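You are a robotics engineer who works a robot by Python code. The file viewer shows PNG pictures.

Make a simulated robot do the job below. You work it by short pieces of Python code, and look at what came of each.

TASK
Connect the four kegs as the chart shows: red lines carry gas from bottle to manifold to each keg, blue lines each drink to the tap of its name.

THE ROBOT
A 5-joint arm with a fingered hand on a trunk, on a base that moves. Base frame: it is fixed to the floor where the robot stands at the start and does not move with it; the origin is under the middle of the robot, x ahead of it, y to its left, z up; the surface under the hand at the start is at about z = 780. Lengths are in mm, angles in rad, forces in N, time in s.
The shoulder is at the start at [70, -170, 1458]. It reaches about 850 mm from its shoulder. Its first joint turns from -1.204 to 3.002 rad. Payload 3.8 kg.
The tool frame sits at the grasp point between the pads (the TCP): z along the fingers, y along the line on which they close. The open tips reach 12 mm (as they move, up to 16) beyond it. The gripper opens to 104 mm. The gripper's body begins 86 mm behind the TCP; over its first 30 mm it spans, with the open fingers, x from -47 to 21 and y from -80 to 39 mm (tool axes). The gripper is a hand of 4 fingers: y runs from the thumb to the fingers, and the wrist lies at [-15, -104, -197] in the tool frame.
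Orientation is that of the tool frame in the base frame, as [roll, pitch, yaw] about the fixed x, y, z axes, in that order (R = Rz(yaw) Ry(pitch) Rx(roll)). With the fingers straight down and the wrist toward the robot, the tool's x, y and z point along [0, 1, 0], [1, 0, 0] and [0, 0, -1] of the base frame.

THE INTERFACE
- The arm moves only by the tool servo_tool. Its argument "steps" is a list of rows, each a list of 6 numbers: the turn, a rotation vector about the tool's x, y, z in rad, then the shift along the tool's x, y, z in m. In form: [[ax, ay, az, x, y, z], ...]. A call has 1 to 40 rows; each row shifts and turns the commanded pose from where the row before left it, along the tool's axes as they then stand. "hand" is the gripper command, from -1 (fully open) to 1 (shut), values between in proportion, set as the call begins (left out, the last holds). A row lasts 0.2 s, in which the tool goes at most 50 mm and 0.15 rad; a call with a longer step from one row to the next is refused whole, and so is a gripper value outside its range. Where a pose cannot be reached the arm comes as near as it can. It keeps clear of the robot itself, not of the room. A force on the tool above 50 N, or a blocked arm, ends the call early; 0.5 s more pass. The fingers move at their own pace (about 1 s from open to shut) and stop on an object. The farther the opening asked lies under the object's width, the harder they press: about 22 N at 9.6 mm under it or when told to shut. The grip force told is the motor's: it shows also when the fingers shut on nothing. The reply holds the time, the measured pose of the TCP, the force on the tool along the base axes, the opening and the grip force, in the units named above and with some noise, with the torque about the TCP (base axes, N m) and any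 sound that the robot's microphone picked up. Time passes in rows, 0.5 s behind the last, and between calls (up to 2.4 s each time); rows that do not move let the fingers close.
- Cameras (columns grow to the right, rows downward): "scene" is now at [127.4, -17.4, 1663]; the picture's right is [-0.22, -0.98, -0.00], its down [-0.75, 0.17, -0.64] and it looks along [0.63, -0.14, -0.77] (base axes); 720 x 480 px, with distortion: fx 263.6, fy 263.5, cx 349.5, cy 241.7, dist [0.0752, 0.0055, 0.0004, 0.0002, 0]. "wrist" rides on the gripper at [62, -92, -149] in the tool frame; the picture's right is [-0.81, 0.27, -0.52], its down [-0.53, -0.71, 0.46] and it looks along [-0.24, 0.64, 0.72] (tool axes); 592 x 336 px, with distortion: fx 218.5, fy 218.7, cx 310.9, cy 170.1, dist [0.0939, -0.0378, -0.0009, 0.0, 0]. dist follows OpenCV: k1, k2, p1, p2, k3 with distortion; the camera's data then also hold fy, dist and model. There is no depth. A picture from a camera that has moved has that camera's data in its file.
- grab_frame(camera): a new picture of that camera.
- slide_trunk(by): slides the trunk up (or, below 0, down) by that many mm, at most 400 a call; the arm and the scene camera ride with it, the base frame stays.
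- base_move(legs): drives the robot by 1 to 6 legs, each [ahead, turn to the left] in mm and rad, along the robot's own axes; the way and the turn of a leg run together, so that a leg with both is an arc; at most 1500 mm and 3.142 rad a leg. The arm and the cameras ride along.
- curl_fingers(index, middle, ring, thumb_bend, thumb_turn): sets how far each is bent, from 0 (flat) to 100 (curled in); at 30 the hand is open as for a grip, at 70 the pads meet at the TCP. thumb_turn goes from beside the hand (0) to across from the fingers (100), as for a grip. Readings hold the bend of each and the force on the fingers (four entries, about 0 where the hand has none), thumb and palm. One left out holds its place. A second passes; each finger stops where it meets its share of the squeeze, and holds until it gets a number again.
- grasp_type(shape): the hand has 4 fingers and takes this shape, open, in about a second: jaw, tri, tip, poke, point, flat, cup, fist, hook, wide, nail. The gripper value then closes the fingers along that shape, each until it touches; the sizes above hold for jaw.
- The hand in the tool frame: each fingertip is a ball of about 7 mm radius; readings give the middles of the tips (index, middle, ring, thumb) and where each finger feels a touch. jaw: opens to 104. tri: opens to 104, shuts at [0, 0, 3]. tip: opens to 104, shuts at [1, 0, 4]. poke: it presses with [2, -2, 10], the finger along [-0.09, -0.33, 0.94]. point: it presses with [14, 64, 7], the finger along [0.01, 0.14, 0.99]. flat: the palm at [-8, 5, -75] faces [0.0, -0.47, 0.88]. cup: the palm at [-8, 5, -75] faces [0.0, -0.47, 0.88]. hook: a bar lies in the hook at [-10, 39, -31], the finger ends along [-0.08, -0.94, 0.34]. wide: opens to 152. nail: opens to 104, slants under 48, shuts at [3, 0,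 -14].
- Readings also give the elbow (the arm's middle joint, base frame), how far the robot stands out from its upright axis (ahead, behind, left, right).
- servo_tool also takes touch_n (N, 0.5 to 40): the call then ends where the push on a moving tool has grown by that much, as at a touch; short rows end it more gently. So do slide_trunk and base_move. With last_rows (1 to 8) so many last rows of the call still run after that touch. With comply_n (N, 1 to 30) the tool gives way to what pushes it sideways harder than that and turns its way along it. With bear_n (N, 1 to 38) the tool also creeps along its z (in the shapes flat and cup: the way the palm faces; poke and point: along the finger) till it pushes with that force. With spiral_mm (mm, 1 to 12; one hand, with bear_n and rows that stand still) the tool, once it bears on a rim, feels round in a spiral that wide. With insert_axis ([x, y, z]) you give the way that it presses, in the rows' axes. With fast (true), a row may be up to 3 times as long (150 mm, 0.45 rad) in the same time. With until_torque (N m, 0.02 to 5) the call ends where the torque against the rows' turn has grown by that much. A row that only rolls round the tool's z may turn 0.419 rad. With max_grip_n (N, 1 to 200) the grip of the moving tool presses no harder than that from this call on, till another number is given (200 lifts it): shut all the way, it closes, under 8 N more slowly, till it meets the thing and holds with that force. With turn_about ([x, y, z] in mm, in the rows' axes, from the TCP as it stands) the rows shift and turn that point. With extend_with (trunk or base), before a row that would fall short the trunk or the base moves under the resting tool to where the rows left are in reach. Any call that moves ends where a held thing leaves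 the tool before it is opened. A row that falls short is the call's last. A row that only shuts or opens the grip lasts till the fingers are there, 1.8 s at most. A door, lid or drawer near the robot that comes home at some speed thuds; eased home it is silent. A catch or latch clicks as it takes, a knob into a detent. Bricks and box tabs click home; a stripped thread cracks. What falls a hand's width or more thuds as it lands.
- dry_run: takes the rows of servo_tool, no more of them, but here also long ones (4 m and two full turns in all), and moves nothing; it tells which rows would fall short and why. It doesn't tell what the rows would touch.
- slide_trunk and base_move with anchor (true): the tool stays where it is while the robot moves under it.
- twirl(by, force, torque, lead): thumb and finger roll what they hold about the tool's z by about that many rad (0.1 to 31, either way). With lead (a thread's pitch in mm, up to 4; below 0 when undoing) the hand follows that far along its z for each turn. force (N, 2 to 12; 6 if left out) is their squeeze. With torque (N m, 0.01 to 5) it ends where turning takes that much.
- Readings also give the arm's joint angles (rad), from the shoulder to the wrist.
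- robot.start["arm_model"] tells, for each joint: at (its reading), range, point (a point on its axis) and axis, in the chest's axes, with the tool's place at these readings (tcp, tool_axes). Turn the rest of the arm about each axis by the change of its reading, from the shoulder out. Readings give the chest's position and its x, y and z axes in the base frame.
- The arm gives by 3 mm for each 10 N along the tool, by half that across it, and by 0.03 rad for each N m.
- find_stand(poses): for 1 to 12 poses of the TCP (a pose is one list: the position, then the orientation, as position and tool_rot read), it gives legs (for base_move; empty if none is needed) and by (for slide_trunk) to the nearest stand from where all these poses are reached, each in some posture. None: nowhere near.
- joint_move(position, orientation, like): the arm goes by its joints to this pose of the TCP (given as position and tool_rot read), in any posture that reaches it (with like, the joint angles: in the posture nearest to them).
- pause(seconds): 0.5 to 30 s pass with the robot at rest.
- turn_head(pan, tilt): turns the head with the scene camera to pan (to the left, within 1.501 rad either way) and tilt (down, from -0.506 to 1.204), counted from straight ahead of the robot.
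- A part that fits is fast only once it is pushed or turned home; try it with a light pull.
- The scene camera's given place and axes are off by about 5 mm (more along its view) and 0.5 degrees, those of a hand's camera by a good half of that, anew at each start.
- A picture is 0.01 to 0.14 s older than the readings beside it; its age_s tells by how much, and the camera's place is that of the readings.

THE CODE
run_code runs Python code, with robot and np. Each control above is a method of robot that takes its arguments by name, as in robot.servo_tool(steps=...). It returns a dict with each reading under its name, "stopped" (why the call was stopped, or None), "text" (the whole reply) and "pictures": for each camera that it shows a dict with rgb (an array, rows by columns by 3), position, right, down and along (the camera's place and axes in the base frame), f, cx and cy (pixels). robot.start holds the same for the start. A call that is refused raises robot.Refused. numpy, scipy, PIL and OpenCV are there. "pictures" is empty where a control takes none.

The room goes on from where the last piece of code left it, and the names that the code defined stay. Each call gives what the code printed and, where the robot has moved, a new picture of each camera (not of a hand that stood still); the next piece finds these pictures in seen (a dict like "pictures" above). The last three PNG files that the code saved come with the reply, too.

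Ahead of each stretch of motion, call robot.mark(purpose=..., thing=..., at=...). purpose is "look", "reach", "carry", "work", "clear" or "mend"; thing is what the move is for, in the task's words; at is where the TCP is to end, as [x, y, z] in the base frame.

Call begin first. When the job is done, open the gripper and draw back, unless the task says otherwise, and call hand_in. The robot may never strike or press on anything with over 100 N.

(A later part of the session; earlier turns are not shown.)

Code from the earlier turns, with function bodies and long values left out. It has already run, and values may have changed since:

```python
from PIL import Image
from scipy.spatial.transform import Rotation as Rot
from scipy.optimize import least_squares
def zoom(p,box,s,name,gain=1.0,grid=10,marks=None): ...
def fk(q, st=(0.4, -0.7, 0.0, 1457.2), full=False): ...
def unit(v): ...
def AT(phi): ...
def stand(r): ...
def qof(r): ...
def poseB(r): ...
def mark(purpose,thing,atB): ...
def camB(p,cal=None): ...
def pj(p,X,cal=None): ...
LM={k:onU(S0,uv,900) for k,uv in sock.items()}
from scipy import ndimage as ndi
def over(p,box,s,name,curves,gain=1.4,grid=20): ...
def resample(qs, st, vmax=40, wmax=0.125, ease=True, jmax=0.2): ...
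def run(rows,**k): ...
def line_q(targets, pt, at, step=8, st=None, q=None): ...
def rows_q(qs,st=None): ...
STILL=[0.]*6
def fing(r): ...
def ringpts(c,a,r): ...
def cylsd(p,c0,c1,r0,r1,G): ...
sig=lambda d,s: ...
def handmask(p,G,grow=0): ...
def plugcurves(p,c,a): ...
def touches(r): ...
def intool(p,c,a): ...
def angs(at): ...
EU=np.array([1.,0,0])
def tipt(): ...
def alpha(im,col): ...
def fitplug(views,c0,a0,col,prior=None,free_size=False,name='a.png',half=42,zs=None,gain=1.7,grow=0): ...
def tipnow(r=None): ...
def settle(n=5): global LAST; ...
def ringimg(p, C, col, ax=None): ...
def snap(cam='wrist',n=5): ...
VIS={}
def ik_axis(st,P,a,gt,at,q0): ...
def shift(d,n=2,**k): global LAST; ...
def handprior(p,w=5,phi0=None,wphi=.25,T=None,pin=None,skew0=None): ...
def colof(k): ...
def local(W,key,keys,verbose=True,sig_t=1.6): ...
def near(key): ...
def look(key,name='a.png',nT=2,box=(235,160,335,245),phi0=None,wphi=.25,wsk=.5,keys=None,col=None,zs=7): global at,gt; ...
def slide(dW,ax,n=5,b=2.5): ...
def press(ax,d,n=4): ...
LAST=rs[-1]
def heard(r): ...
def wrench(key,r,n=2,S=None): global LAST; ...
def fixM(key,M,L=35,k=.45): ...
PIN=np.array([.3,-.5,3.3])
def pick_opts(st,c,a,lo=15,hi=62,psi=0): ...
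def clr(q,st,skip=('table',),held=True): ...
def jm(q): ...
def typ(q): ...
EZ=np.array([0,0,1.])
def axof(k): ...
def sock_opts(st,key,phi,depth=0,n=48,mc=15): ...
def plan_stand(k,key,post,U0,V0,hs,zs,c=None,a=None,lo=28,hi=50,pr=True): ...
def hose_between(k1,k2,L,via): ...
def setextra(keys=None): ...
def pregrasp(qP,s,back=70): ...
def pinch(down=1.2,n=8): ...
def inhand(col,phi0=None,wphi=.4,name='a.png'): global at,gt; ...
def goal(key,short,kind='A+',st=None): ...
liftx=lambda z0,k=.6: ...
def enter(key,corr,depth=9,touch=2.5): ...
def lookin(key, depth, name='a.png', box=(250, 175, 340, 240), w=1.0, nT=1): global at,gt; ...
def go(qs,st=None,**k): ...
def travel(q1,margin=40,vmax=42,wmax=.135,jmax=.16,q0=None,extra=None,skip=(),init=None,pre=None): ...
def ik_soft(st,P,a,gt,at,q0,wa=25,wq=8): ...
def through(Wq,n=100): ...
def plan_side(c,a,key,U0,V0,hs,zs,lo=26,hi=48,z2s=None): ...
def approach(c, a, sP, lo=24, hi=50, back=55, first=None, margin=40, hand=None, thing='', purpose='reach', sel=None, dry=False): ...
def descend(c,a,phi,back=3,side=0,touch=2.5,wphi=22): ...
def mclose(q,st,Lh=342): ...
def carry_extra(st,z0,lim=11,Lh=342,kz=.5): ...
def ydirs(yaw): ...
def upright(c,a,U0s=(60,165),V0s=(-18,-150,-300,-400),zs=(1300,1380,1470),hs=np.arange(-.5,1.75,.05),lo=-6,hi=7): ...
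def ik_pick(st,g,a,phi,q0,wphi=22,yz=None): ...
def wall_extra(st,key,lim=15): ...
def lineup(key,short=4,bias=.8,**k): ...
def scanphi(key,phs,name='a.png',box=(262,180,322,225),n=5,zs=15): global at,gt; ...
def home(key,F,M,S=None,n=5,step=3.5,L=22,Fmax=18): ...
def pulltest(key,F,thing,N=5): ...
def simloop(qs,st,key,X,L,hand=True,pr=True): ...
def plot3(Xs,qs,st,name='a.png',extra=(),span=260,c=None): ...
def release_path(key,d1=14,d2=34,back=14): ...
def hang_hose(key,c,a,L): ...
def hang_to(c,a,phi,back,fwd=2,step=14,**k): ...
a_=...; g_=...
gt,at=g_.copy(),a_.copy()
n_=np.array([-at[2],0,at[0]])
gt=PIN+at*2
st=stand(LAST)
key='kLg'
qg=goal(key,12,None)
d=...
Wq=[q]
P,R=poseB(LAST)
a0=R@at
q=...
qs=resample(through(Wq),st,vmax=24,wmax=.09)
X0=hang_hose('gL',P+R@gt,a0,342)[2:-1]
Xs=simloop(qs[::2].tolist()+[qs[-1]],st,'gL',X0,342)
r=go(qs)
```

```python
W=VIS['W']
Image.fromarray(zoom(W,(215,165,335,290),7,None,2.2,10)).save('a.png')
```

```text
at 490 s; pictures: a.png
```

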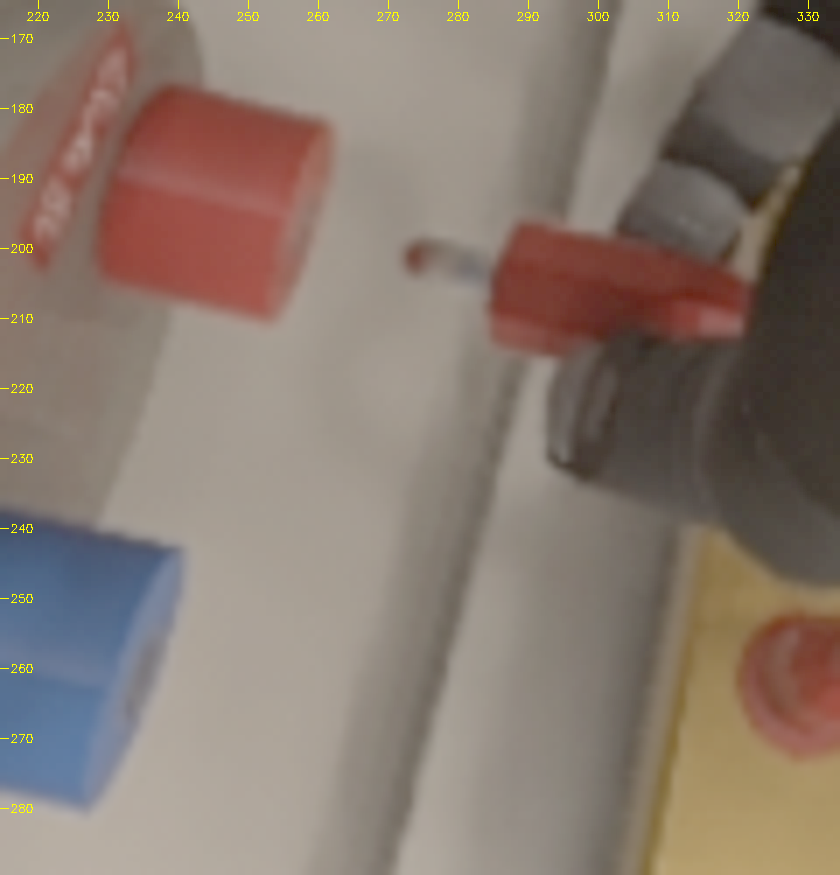

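```python
RPOST,HPOST=13.,22.
def postfit(W,key,free=False,name=None,sig_t=1.8,mask=None,verbose=False):
    ks=[key[:2]+'g',key[:2]+'o'];o,_=camB(W);D=[];H,Wd=W['rgb'].shape[:2]
    for k in ks:
        uv=pj(W,np.vstack([ringpts(LM[k],EZ,13),ringpts(LM[k]-EZ*22,EZ,13)]));lo=np.floor(uv.min(0)-8).astype(int).clip(0);hi=np.minimum(np.ceil(uv.max(0)+8).astype(int),[Wd,H])
        if (hi-lo).min()<10: continue
        G=np.stack(np.meshgrid(np.arange(lo[0],hi[0]),np.arange(lo[1],hi[1])),-1).astype(float)
        al=alpha(W['rgb'][lo[1]:hi[1],lo[0]:hi[0]],colof(k));w=1-handmask(W,G,0)
        if mask is not None: w=w*(cylsd(W,mask[0]-mask[1]*22,mask[0]+mask[1]*15,9,9,G)>1)*(cylsd(W,mask[0],mask[0]+mask[1]*28,4,4,G)>1)
        D.append((k,G,al,w))
    tf=lambda x,X:(X-o)@Rot.from_rotvec(x[3:6]).as_matrix().T+o+x[:3]
    def f(x,s,Ws):
        r=[x[:3]/sig_t*.35,x[3:6]/.005*.35,(x[6:]*[.02,.02] if free else x[6:]*[5,2])]
        for (k,G,al,w),ww in zip(D,Ws):
            m=sig(cylsd(W,tf(x,LM[k]),tf(x,LM[k]-EZ*(HPOST+x[7])),RPOST+x[6],RPOST+x[6],G),s)
            r.append(((m-(ndi.gaussian_filter(al,(s-.55)*1.7) if s>.6 else al))*w*ww).ravel())
        return np.concatenate(r)
    x=np.zeros(8)
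    for s,rad in((1.5,6),(.8,3.5),(.5,2.5)):
        Ws=[]
        for k,G,al,w in D:
            sd=cylsd(W,tf(x,LM[k]),tf(x,LM[k]-EZ*(HPOST+x[7])),RPOST+x[6],RPOST+x[6],G)
            low=cylsd(W,tf(x,LM[k]-EZ*(HPOST+x[7]-3)),tf(x,LM[k]-EZ*40),16,16,G)>0
            Ws.append((np.abs(sd)<rad)*(1. if free else low)*(cylsd(W,tf(x,LM[k]),tf(x,LM[k]-EZ*.1),6,6,G)>0))
        oo=least_squares(f,x,args=(s,Ws),loss='soft_l1',f_scale=.4,x_scale=[1,1,1,.005,.005,.005,1,1],max_nfev=30);x=oo.x
    if verbose: print('post',x.round(3),round(oo.cost,1))
    postfit.curves=[ringpts(tf(x,LM[k]-EZ*h),EZ,RPOST+x[6]) for k in ks for h in(0,HPOST+x[7])];postfit.x=x
    if name: over(W,(200,160,340,300),6,name,postfit.curves,1.8,10)
    return tf(x,LM[key])
S_=postfit(W,'kLg',True,'a.png',verbose=True);print(S_-LM['kLg'])
```

```text
post [ 3.694 -8.874  1.517 -0.     0.01   0.045 -0.438  5.558] 44.4
[ 0.388 -0.842 -0.297]
at 490 s; pictures: a.png
```

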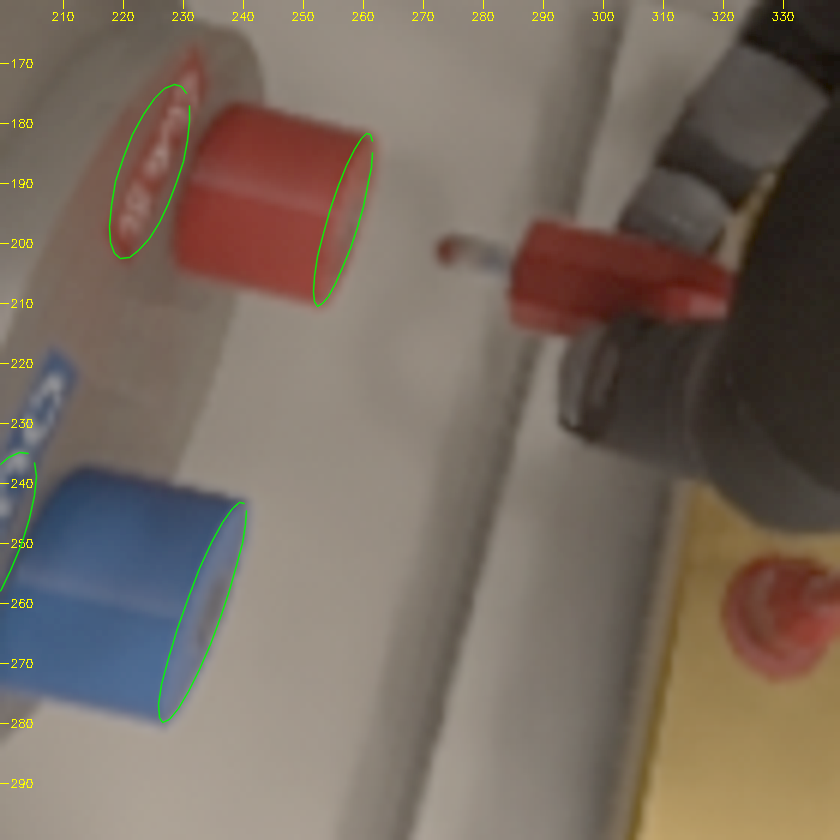

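```python
RPOST,HPOST=13.,18.
def postfit(W,key,free=False,name=None,sig_t=1.8,mask=None,verbose=False):
    ks=[key[:2]+'g',key[:2]+'o'];o,_=camB(W);D=[];H,Wd=W['rgb'].shape[:2]
    for k in ks:
        uv=pj(W,np.vstack([ringpts(LM[k],EZ,13),ringpts(LM[k]-EZ*18,EZ,13)]));lo=np.floor(uv.min(0)-8).astype(int).clip(0);hi=np.minimum(np.ceil(uv.max(0)+8).astype(int),[Wd,H])
        if (hi-lo).min()<10: continue
        G=np.stack(np.meshgrid(np.arange(lo[0],hi[0]),np.arange(lo[1],hi[1])),-1).astype(float)
        al=alpha(W['rgb'][lo[1]:hi[1],lo[0]:hi[0]],colof(k));w=1-handmask(W,G,0)
        if mask is not None: w=w*(cylsd(W,mask[0]-mask[1]*22,mask[0]+mask[1]*15,9,9,G)>1)*(cylsd(W,mask[0],mask[0]+mask[1]*28,4,4,G)>1)
        D.append((k,G,al,w))
    tf=lambda x,X:(X-o)@Rot.from_rotvec(x[3:6]).as_matrix().T+o+x[:3]
    rob=lambda r:np.sign(r)*np.sqrt(2*.09*(np.sqrt(1+r*r/.09)-1))
    def f(x,s,Ws):
        r=[x[:3]/sig_t*.45,x[3:6]/.004*.45,x[6:7]*(.05 if free else 4),x[7:8]*.45/.5]
        for (k,G,al,w),ww in zip(D,Ws):
            C=LM[k]+(EU*x[7] if k!=key else 0)
            m=sig(cylsd(W,tf(x,C),tf(x,C-EZ*HPOST),RPOST+x[6],RPOST+x[6],G),s)
            r.append(rob((m-(ndi.gaussian_filter(al,(s-.55)*1.7) if s>.6 else al))*w*ww).ravel())
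        return np.concatenate(r)
    x=np.zeros(8)
    for s,rad in((1.5,6),(.8,3.5),(.5,2.5)):
        Ws=[]
        for k,G,al,w in D:
            sd=cylsd(W,tf(x,LM[k]),tf(x,LM[k]-EZ*HPOST),RPOST+x[6],RPOST+x[6],G)
            low=cylsd(W,tf(x,LM[k]-EZ*(HPOST-1)),tf(x,LM[k]-EZ*40),18,18,G)>0
            top=cylsd(W,tf(x,LM[k]),tf(x,LM[k]-EZ*.1),11,11,G)<2
            Ws.append((np.abs(sd)<rad)*low*np.where(top,.35,1))
        oo=least_squares(f,x,args=(s,Ws),x_scale=[1,1,1,.005,.005,.005,1,1],max_nfev=30);x=oo.x
    if verbose: print('post',x.round(3),round(oo.cost,1))
    postfit.curves=[ringpts(tf(x,LM[k]-EZ*h),EZ,RPOST+x[6]) for k in ks for h in(0,HPOST)];postfit.x=x
    if name: over(W,(200,160,340,300),6,name,postfit.curves,1.8,10)
    return tf(x,LM[key])
for fr in (False,True):
    S_=postfit(W,'kLg',fr,'a.png',verbose=True);print(S_-LM['kLg'])
print(ringimg(W,LM['tC'],'b'),pj(W,LM['tC']))
```

```text
post [ 0.663 -0.874 -0.001 -0.     0.    -0.    -0.246  0.219] 4.4
[ 0.668 -0.928 -0.074]
post [ 0.037 -0.911  0.14  -0.     0.    -0.001 -0.452  0.004] 3.5
[ 0.076 -1.072  0.053]
(array([423.612, 287.315]), np.float64(0.9551122543151327)) [423.647 286.711]
at 490 s; pictures: a.png
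```

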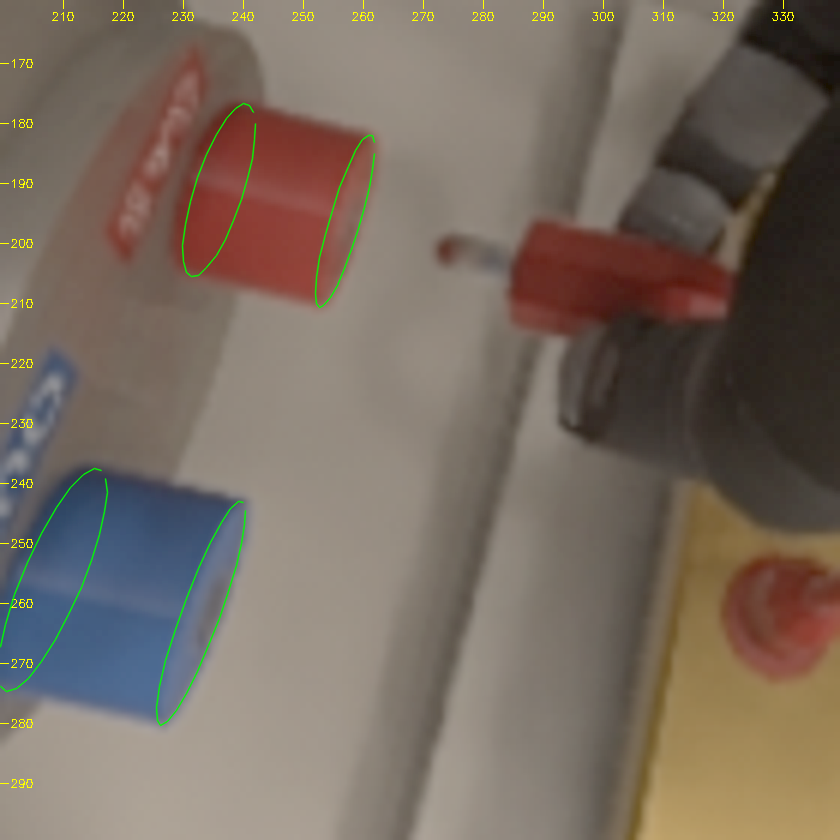

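```python
RPOST=12.55
local_wall=local
def local(W,key,keys,verbose=True,sig_t=1.6):
    if key[0]!='k': return local_wall(W,key,[k for k in keys if k[0]!='k'] or keys,verbose,sig_t)
    P,R=W['pose'];return postfit(W,key,mask=(P+R@gt,R@at),verbose=verbose)
S_=local(W,'kLg',None);VIS['S']=S_;VIS['off']=tipnow()[0]-VIS['tip']+(S_-LM['kLg']);print(VIS['off'],VIS['tip']-S_)
lineup('kLg',4,bias=.5,thing='red LAGER gas line plug into the LAGER keg GAS post')
```

```text
post [ 0.039 -0.911  0.14  -0.     0.    -0.001 -0.001  0.005] 3.5
[-1.611  0.238  0.848] [ 0.924 -0.487 13.659]
t=490.6 stop=None P=[ 813.1   25.8 1025.6] F=[ 0.1  0.3 -0.4] T=[-0.02 -0.02  0.  ] w=9.4 gf=22.0 q=[ 0.017  0.325  1.925 -0.764 -0.871] st=[ 164.78   -18.579    0.566 1379.5  ]
    ['touch: [[0.8, 8.3, 2.6], -, -, [1.2, -8.0, 2.3]]', "joints allow a turn about the tool's z of: [0.0, 0.0]"]
   in hand [2.8 0.1 4. ] phi 28.7 skew -3.6 tip-sock [ 2.8 -0.4  3.8] axis [-0.01  -0.022 -1.   ] cost 3.0 local [-0.9 -0.   0.4] ray [ 0.94  0.23 -0.27] grip 20.3 20.3
   along ray 2.7 across 1.1
at 492 s; pictures: scene, wrist, a.png
```

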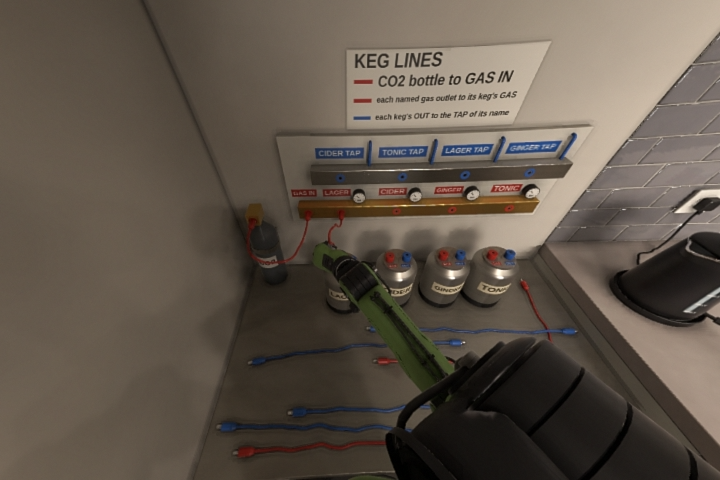

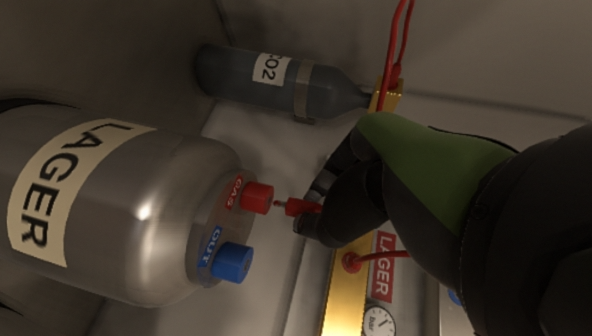

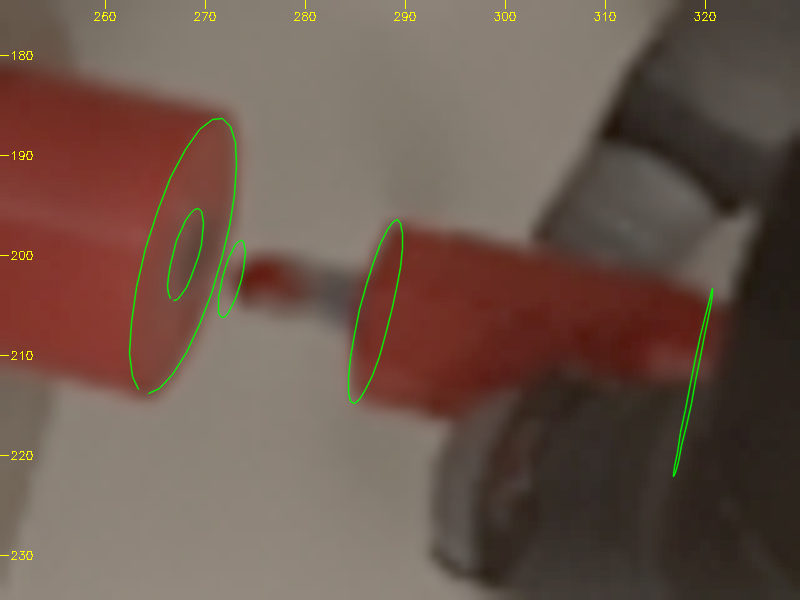

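```python
r=enter('kLg',-VIS['rd']*1.6-VIS['lat']*1.1)
F,M,h=wrench('kLg',r,1,S=VIS['S']);print(F.round(1),M.round(),h)
g0,a0=gt.copy(),at.copy()
W=snap(n=3);P,R=W['pose'];S_=local(W,'kLg',None,False);print((P+R@tipt()-S_).round(1))
over(W,(250,175,335,235),10,'a.png',plugcurves(W,P+R@gt,R@at)+[ringpts(S_,EZ,12.5),ringpts(S_,EZ,4)],1.9,10);
```

```text
t=496.2 stop=stopped in row 6: the force on the tool changed by as much as was asked; the commanded pose now lies on the row's line, as far along as the tool got P=[ 808.5   25.9 1022.7] F=[-0.3  0.1  0.3] T=[-0.01 -0.01  0.03] w=8.9 gf=22.2 q=[ 0.007  0.323  1.922 -0.749 -0.871] st=[ 164.198  -18.754    0.566 1379.4  ]
    ['touch: [[1.1, 8.3, 3.4], -, -, [0.5, -6.8, 2.0]]', "joints allow a turn about the tool's z of: [0.0, 0.0]", "stopped in row 6: the force on the tool changed by as much as was asked; the commanded pose now lies on the row's line, as far along as the tool got"]
   went [-4.4  0.2 -3.3] depth -0.5
[-0.6  0.1 -0. ] [ 10. -24. -10.] []
[ 0.5 -0.3  0.3]
at 497 s; pictures: scene, wrist, a.png
```

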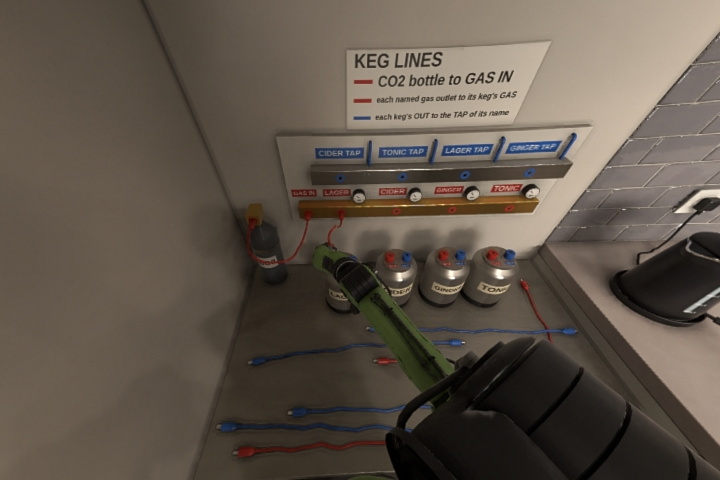

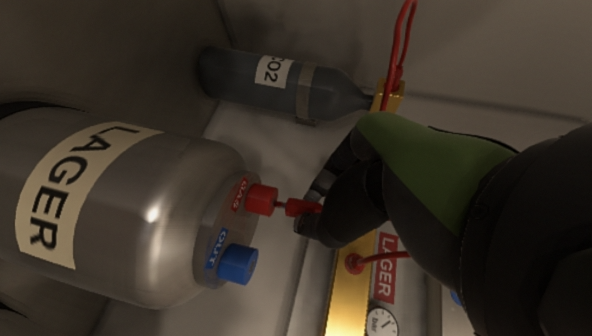

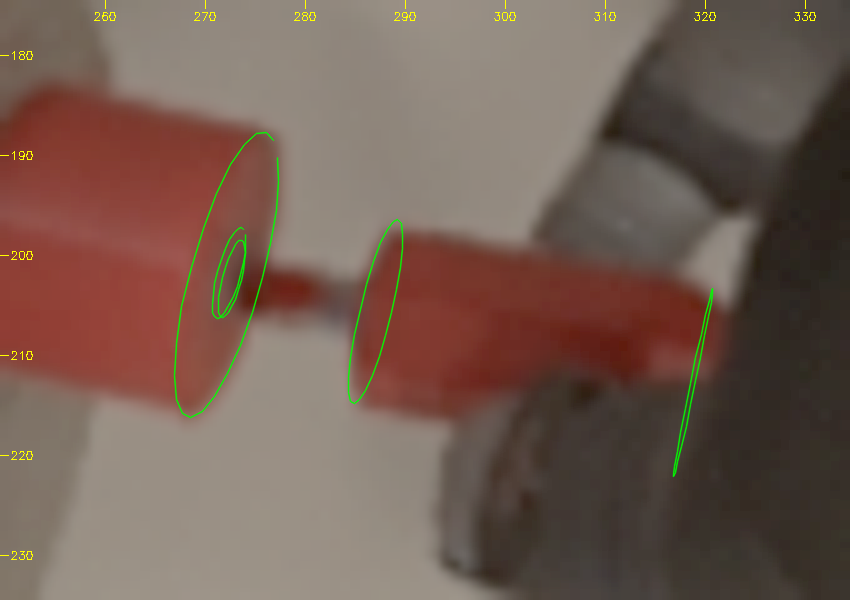

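```python
out=scanphi('kLg',[20,24,28,32,36],box=(260,183,305,220),n=10,zs=22)
W=VIS['W'];Image.fromarray(zoom(W,(260,183,305,220),22,None,2.4,5)).save('b.png');print(VIS['T'],LAST['fingertips'])
```

```text
[ 3.7 -0.2  3.8] phi 20.0 skew -8.6 6.91 [-4.9 -1.6 -0. ] [-0.18 -0.06 -0.98]
   [ 3.1 -0.1  3.9] phi 24.0 skew -8.0 5.69 [-2.7 -1.9  0.2] [-0.11 -0.07 -0.99]
   [ 2.7 -0.   3.9] phi 28.0 skew -6.0 5.35 [-0.4 -1.4  0.4] [-0.03 -0.06 -1.  ]
   [2.5 0.1 3.9] phi 32.0 skew -3.7 5.12 [ 1.8 -0.9  0.6] [ 0.05 -0.04 -1.  ]
   [2.3 0.1 3.9] phi 36.0 skew -1.3 5.06 [ 4.  -0.3  1. ] [ 0.12 -0.02 -0.99]
[array([1.4, 8.2, 4.2]), None, None, array([-0.2, -7.7,  3.1])] [[1.2, 12.1, 4.3], [-9.1, -2.0, -58.4], [-25.2, -3.1, -66.4], [0.4, -11.6, 3.5]]
at 497 s; pictures: scene, wrist, a.png, b.png
```

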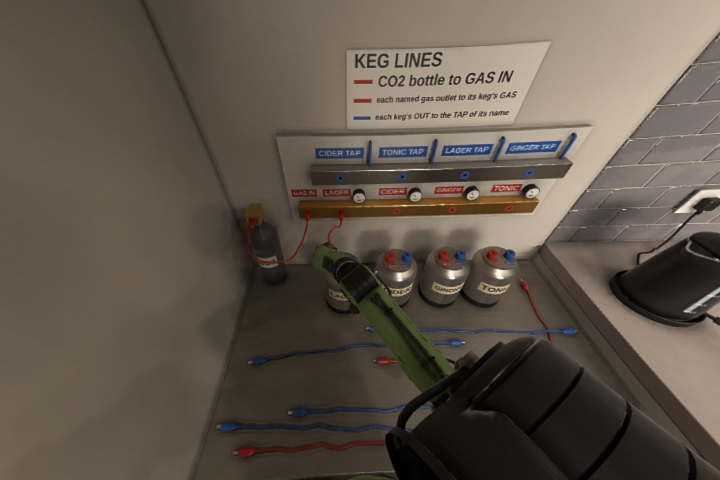

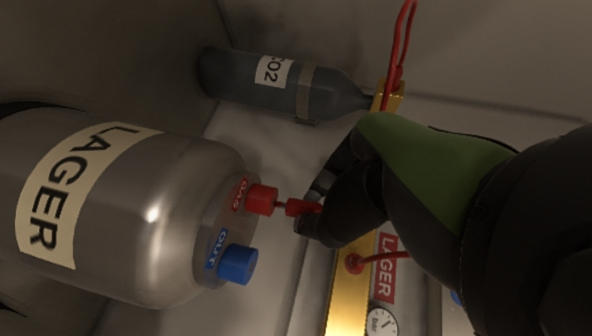

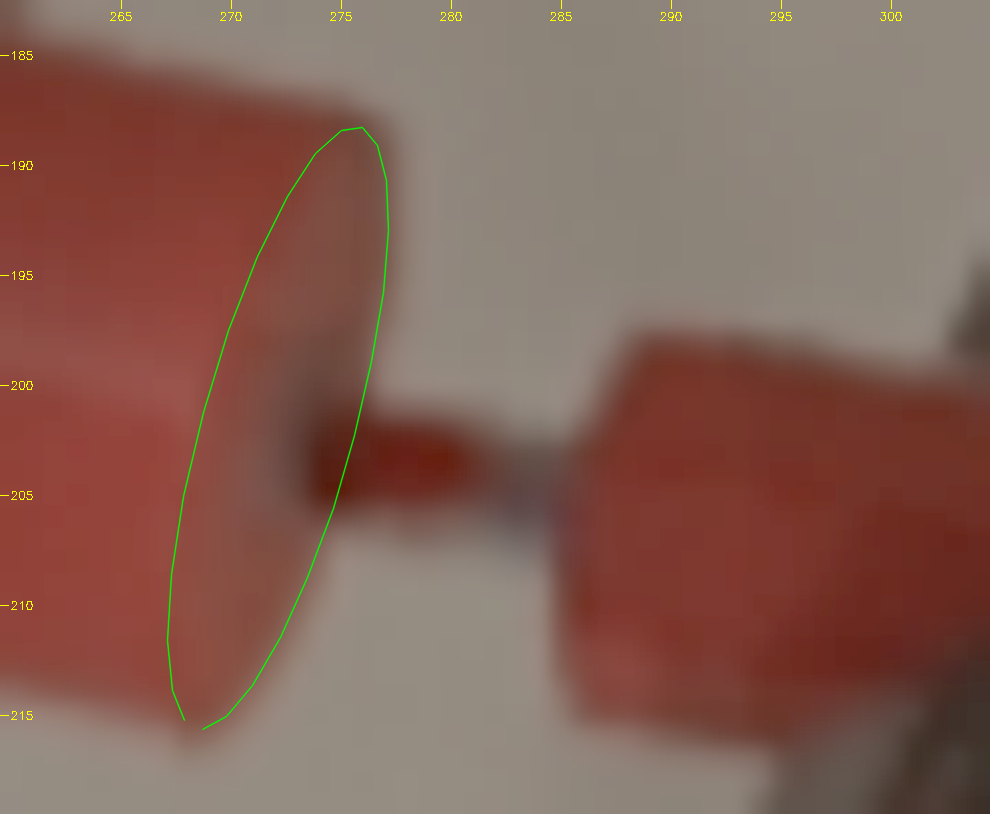

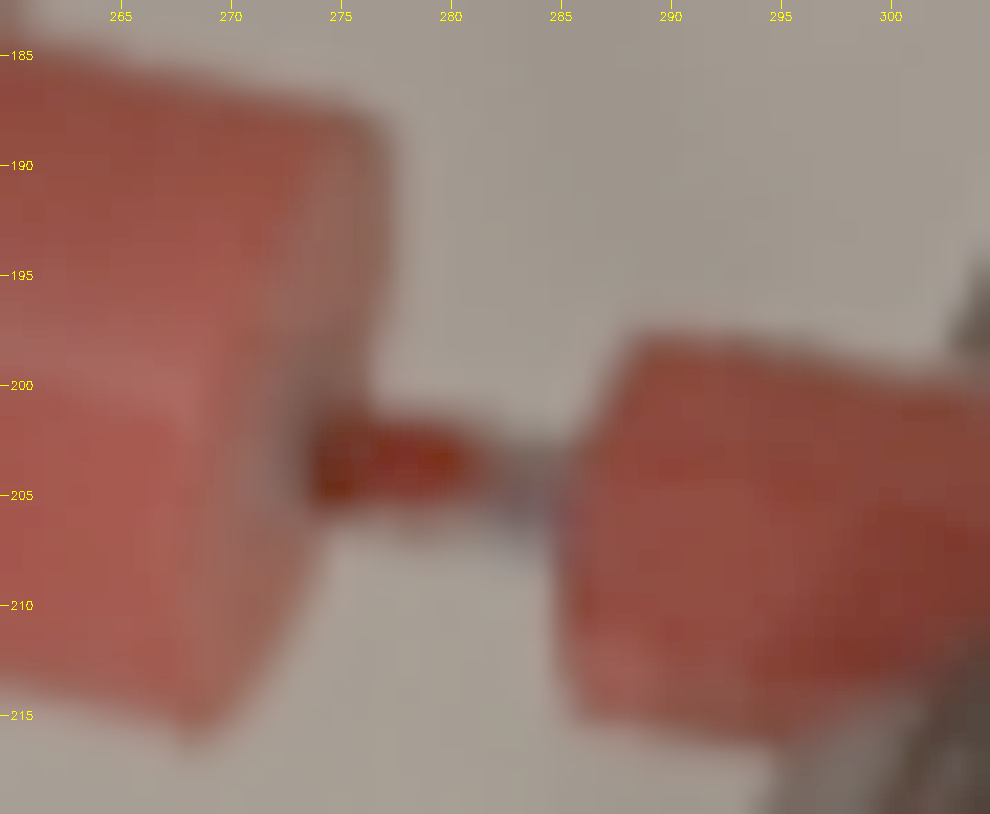

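```python
W=VIS['W'];_,c_,a_=out[3];gt,at=intool(W,c_,a_)
rd=unit(VIS['ray']*[1,1,0]);lat=np.cross(-EZ,rd)
t,aa=tipnow();corr=-rd*2.4-lat*1.1
qs=line_q([(t+corr*.7+EZ*.8,aa),(t+corr+EZ*.3,aa),(t+corr-EZ*9,aa)],tipt(),at,1.6)
r=run(rows_q(qs),touch_n=2.5);print((tipnow()[0]-t).round(1))
F,M,h=wrench('kLg',r,1,S=VIS['S']);print(F.round(1),M.round(),h)
W=snap(n=3);P,R=W['pose'];S_=local(W,'kLg',None,False);print((P+R@tipt()-S_).round(1))
over(W,(250,175,335,235),10,'a.png',plugcurves(W,P+R@gt,R@at)+[ringpts(S_,EZ,12.5),ringpts(S_,EZ,4)],1.9,10);
```

```text
t=499.2 stop=stopped in row 8: the force on the tool changed by as much as was asked; the commanded pose now lies on the row's line, as far along as the tool got P=[ 807.6   27.9 1018.5] F=[-0.3 -0.9  0.9] T=[-0.01  0.02  0.  ] w=8.9 gf=22.1 q=[ 0.002  0.316  1.918 -0.74  -0.876] st=[ 164.569  -18.505    0.566 1380.3  ]
    ['touch: [[1.2, 7.7, 4.2], -, -, [-0.1, -6.7, 3.4]]', "joints allow a turn about the tool's z of: [0.0, 0.0]", "stopped in row 8: the force on the tool changed by as much as was asked; the commanded pose now lies on the row's line, as far along as the tool got"]
[-1.2  1.9 -4.3]
[-0.9  0.3  1.2] [-24. -16.  -9.] []
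[-0.6  0.4 -2.7]
at 500 s; pictures: scene, wrist, a.png
```

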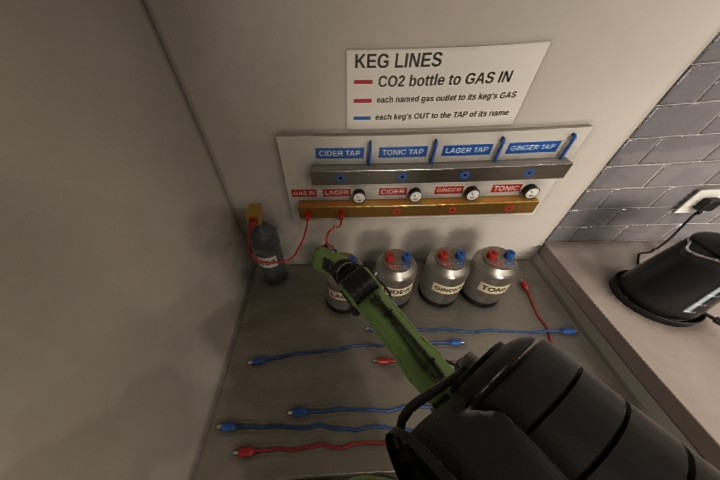

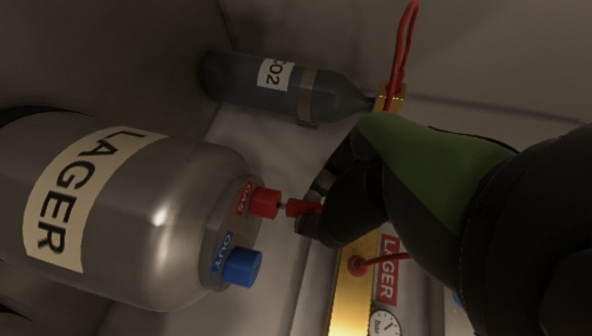

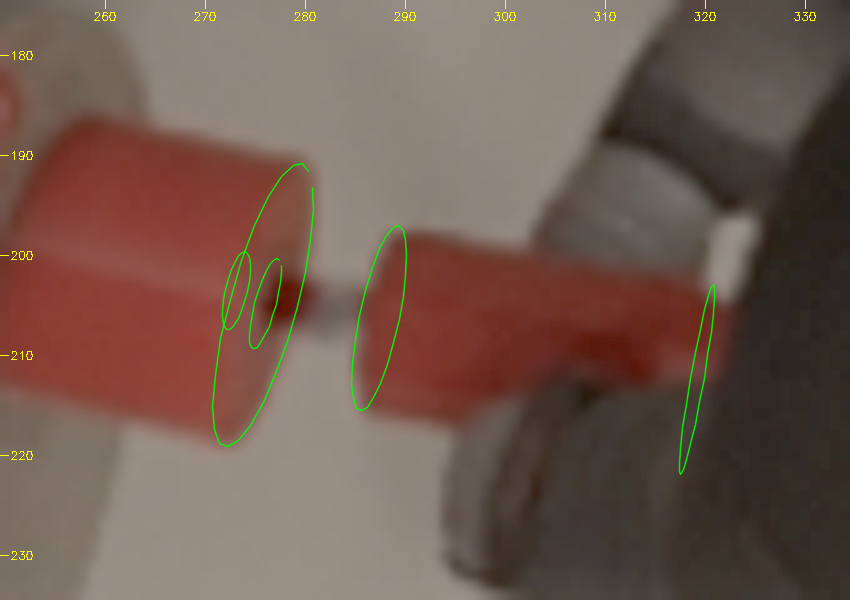

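```python
F,M,sn=home('kLg',F,M,S_,n=5)
W=snap(n=3);P,R=W['pose'];S_=local(W,'kLg',None,False);print((P+R@tipt()-S_).round(1))
over(W,(250,175,335,235),10,'a.png',[ringpts(S_,EZ,12.5)],1.9,10);
```

```text
cmd [-0.2  0.2 -3.5] F [-0.6  0.3  4. ] M [ 34. -28. -31.] went [-0.6 -0.6 -1. ] tips [1.2, 12.1, 4.3] [-1.0, -12.3, 2.9] 21.1 []
  cmd [-0.4 -0.5 -3.5] F [-0.1  1.3  8.2] M [  5. -10.  -4.] went [-2.2  0.8 -2.3] tips [1.2, 12.1, 4.3] [-1.9, -12.5, 2.3] 21.5 []
  cmd [-0.   0.  -3.5] F [-0.1  2.8 10.9] M [  4.  -9. -25.] went [-2.2  2.1 -2.1] tips [1.2, 12.1, 4.3] [-2.8, -11.6, 1.1] 22.1 []
  cmd [-0.   0.  -3.5] F [-0.   3.1 13.4] M [47. 26.  2.] went [-2.3  2.3 -4.4] tips [1.2, 12.1, 4.3] [-5.3, -11.3, 2.3] 22.5 []
  cmd [ 0.4 -0.7 -3.5] F [-0.4  4.2 15. ] M [15. 20. -7.] went [-1.6  1.8 -7.1] tips [0.8, 12.4, 3.7] [-6.9, -9.6, 1.9] 22.6 []
[-1.4  3.9 -9.7]
at 509 s; pictures: scene, wrist, a.png
```

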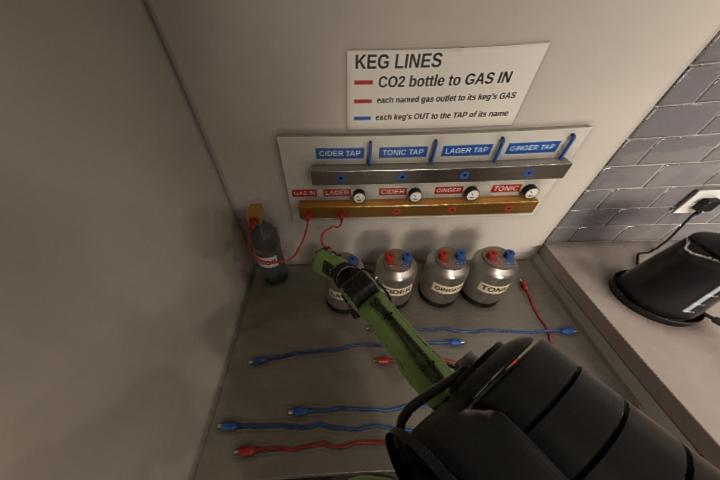

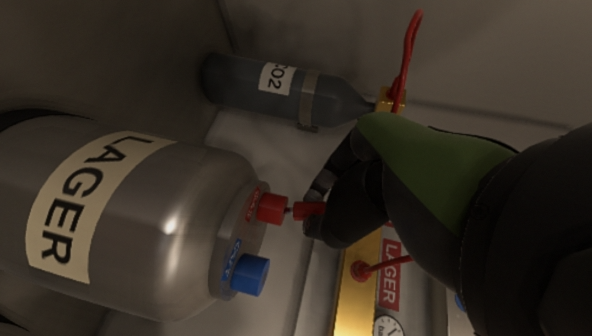

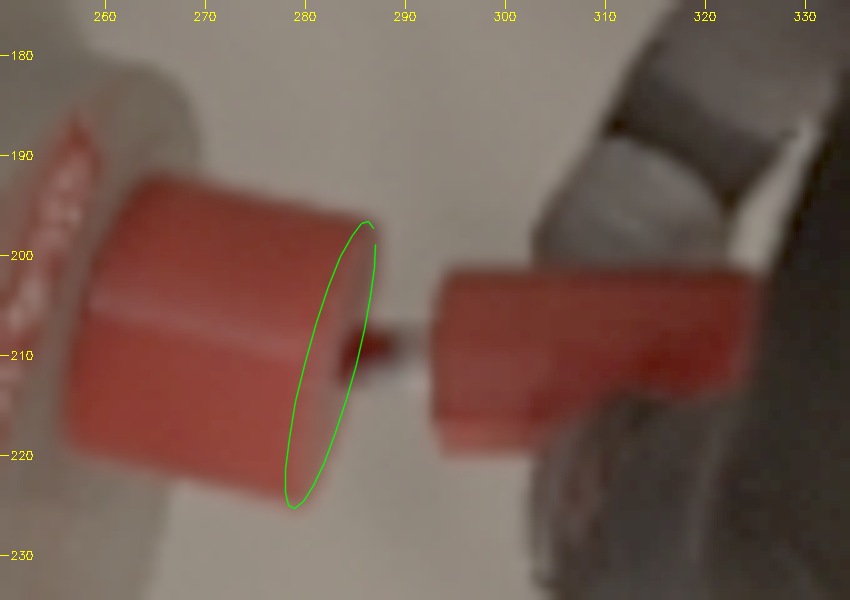

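```python
r=shift([0,-5,5],3);F,M,h=wrench('kLg',r,1,S=S_);print(F.round(1),M.round(),h,LAST['fingertips'])
lookin('kLg',4,box=(250,175,335,235),nT=0)
```

```text
[ 0.2  5.4 10.6] [ -4.  39. -14.] [] [[0.3, 13.7, 4.5], [-9.1, -2.0, -58.4], [-25.2, -3.1, -66.4], [-3.9, -9.8, 1.5]]
   in hand [15.2 -0.6 11.8] phi 34.9 skew -3.6 tip-sock [  0.5  -1.  -23.2] centre-sock [-2.6  0.1  3.7] axis [ 0.115 -0.039 -0.993] cost 89.0
at 511 s; pictures: scene, wrist, a.png
```

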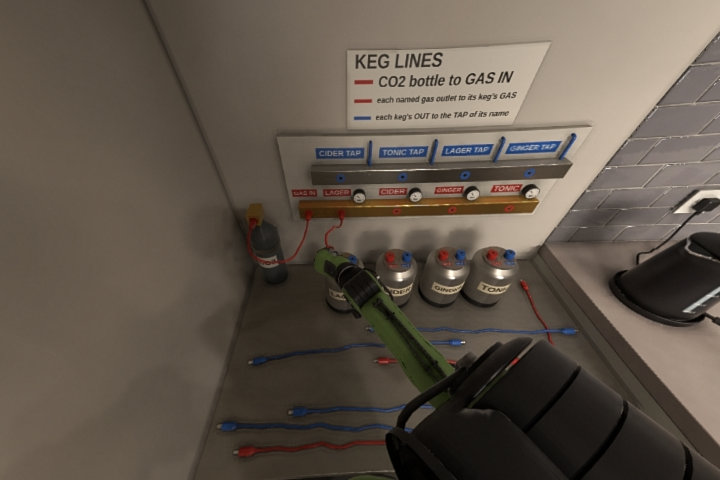

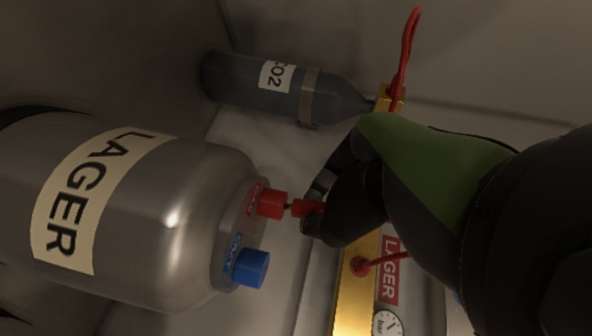

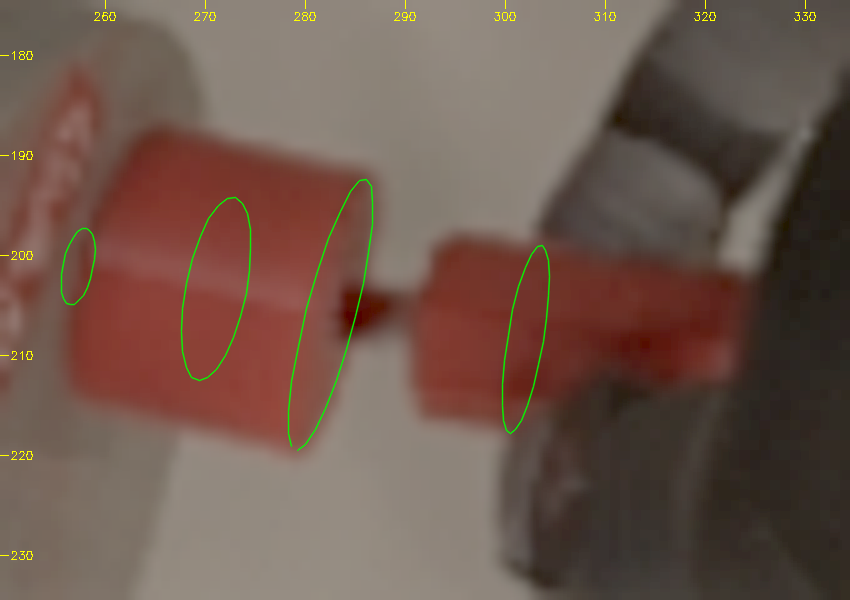

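```python
handmask0=handmask
def handmask(p,G,grow=0):
    m=handmask0(p,G,grow)
    if 'xm' in p: m=np.maximum(m,p['xm'](G)*1.)
    return m
def sockmask(W,key,S):
    ax=axof(key)
    if key[0]=='k': W['xm']=lambda G:(cylsd(W,S,S+ax*30,RPOST,RPOST+3,G)<1.5)|(cylsd(W,S,S-ax*5,3.5,3.5,G)<0)
def lookin(key,depth,name='a.png',box=(250,175,340,240),w=1.0,nT=1,fresh=True):
    global gt,at
    ax=axof(key);T=settle(nT)[0] if nT else touches(LAST);W=snap(n=3);P,R=W['pose'];S=local(W,key,near(key),verbose=False);hp=handprior(W,T=T,w=2);sockmask(W,key,S)
    def pr(c,a):
        d=c+a*((S-c)@ax/(a@ax))-S;return hp(c,a)+list(d*w)+[(((c+a*27-S)@ax)-depth)*.3]
    c,a=fitplug([W],S-ax*(27-depth),ax,colof(key),pr,half=32,name=None,grow=-3);g_,a_=intool(W,c,a);tip=c+a*27
    if fresh: gt,at=g_,a_
    VIS.update(tip=tip,W=W,T=T,a=a,S=S,c=c);VIS['off']=tipnow()[0]-tip+(S-LM[key])
    print('   in hand',g_.round(1),angs(a_),'tip-sock',(tip-S).round(1),'centre-sock',(c-S).round(1),'axis',a.round(3),'cost',round(fitplug.cost,1))
    over(W,box,10,name,plugcurves(W,c,a)+[ringpts(S,ax,12)],1.9,10)
gt,at=np.array([-1.,0.5,2.]),AT(32)
lookin('kLg',5,nT=0)
```

```text
in hand [-2.   2.9  4.4] phi 30.8 skew -7.8 tip-sock [ 0.2 -0.3 -4.5] centre-sock [-0.5  2.1 22.3] axis [ 0.025 -0.089 -0.996] cost 5.6
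at 511 s; pictures: a.png
```

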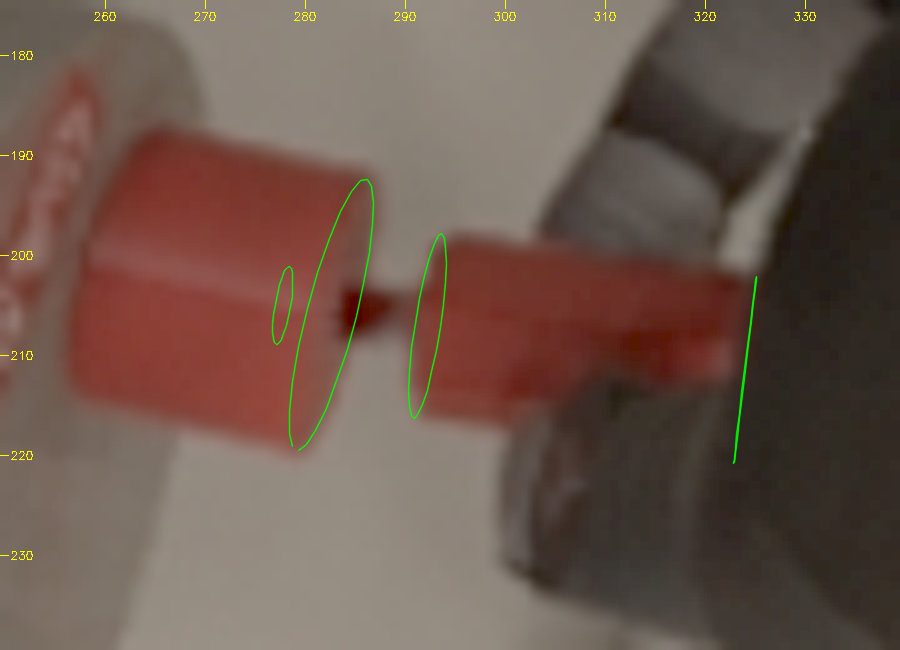

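```python
r=shift([0,-3.5,-3],3);F,M,h=wrench('kLg',r,1,S=VIS['S']);print(F.round(1),M.round(),h,LAST['fingertips'])
lookin('kLg',6,nT=0,fresh=False)
```

```text
[ 0.9  7.1 12.1] [  2.  15. -15.] [] [[0.4, 14.7, 4.0], [-9.1, -2.0, -58.4], [-25.2, -3.1, -66.4], [-2.9, -9.1, 2.0]]
   in hand [-1.9  3.7  3.2] phi 31.0 skew -2.2 tip-sock [ 0.3  0.1 -5.4] centre-sock [-1.3  0.  21.5] axis [ 0.058  0.004 -0.998] cost 5.5
at 513 s; pictures: scene, wrist, a.png
```

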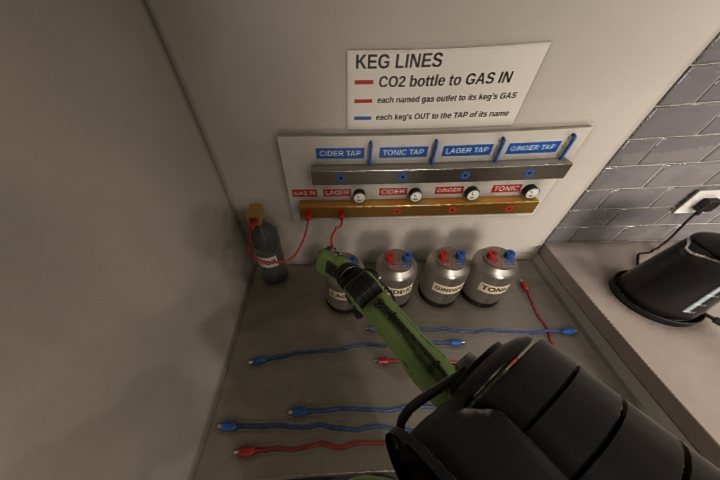

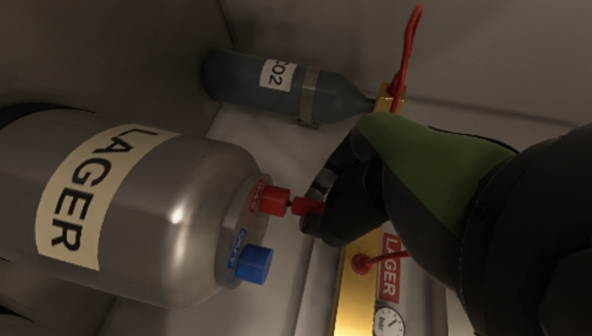

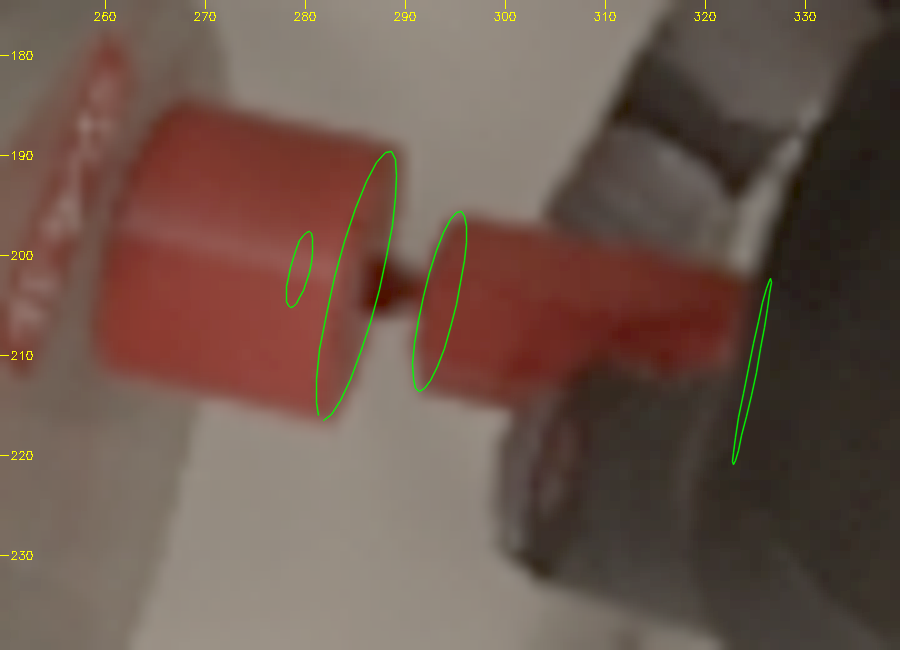

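```python
print(VIS['S']-LM['kLg'])
r=shift([1.2,0,-3.5],3);F,M,h=wrench('kLg',r,1,S=VIS['S']);print(F.round(1),M.round(),h,LAST['fingertips'])
if not h:
    r=shift([.3,0,-3.5],3);F,M,h=wrench('kLg',r,1,S=VIS['S']);print(F.round(1),M.round(),h,LAST['fingertips'])
lookin('kLg',12 if h else 6,nT=0,fresh=False);print(VIS['S']-LM['kLg'])
```

```text
[-0.489 -0.639 -0.219]
[ 1.6  7.4 13.8] [20. 34. -2.] [] [[1.2, 14.9, 5.0], [-9.1, -2.0, -58.4], [-25.2, -3.1, -66.4], [-5.0, -8.1, 2.0]]
[ 1.6  6.7 15.6] [28. 29. 30.] [] [[-0.9, 15.9, 5.2], [-9.1, -2.0, -58.4], [-25.2, -3.1, -66.4], [-5.0, -8.1, 2.0]]
   in hand [-4.1  4.   2.2] phi 25.7 skew -3.1 tip-sock [-0.1  0.5 -7.6] centre-sock [ 0.6  0.2 19.4] axis [-0.027  0.014 -1.   ] cost 4.6
[ 0.178 -0.605  0.829]
at 516 s; pictures: scene, wrist, a.png
```

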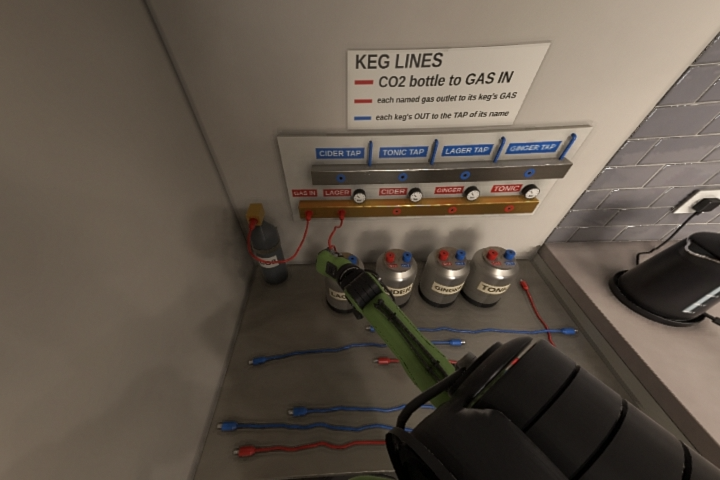

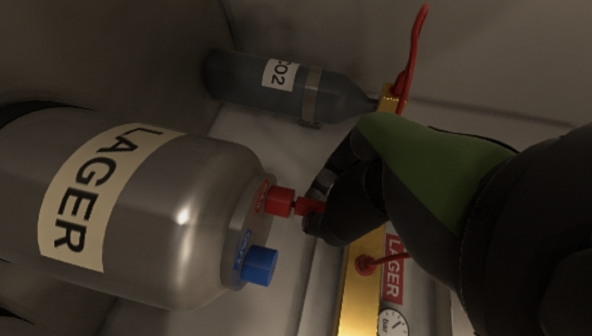

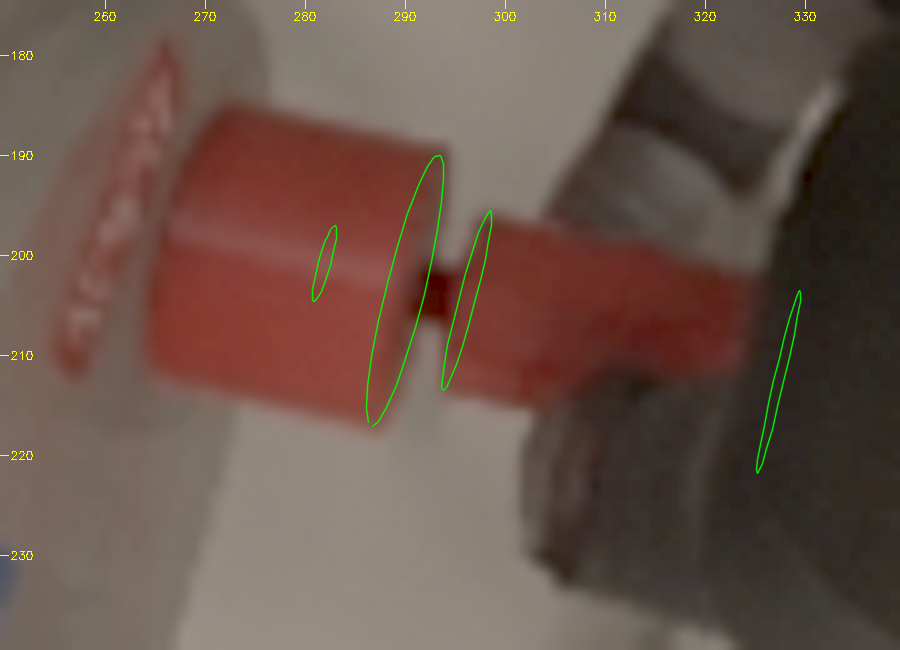

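```python
F,M,sn=home('kLg',F,M,VIS['S'],n=2,step=3.5,Fmax=22)
lookin('kLg',12 if sn else 9,nT=0,fresh=False);print(VIS['S']-LM['kLg'])
```

```text
cmd [ 0.4 -0.4 -3.5] F [ 1.6  5.7 14. ] M [65. 41. 14.] went [ 0.7 -0.1 -4.6] tips [-0.9, 15.9, 5.2] [-5.4, -8.0, 1.4] 25.7 ['heard: snap']
   in hand [-0.4  4.2  3.9] phi 23.0 skew -5.7 tip-sock [ -1.4   0.  -16. ] centre-sock [ 0.9  0.6 10.9] axis [-0.084 -0.02  -0.996] cost 5.4
[-1.105 -0.512 -0.429]
at 518 s; pictures: scene, wrist, a.png
```

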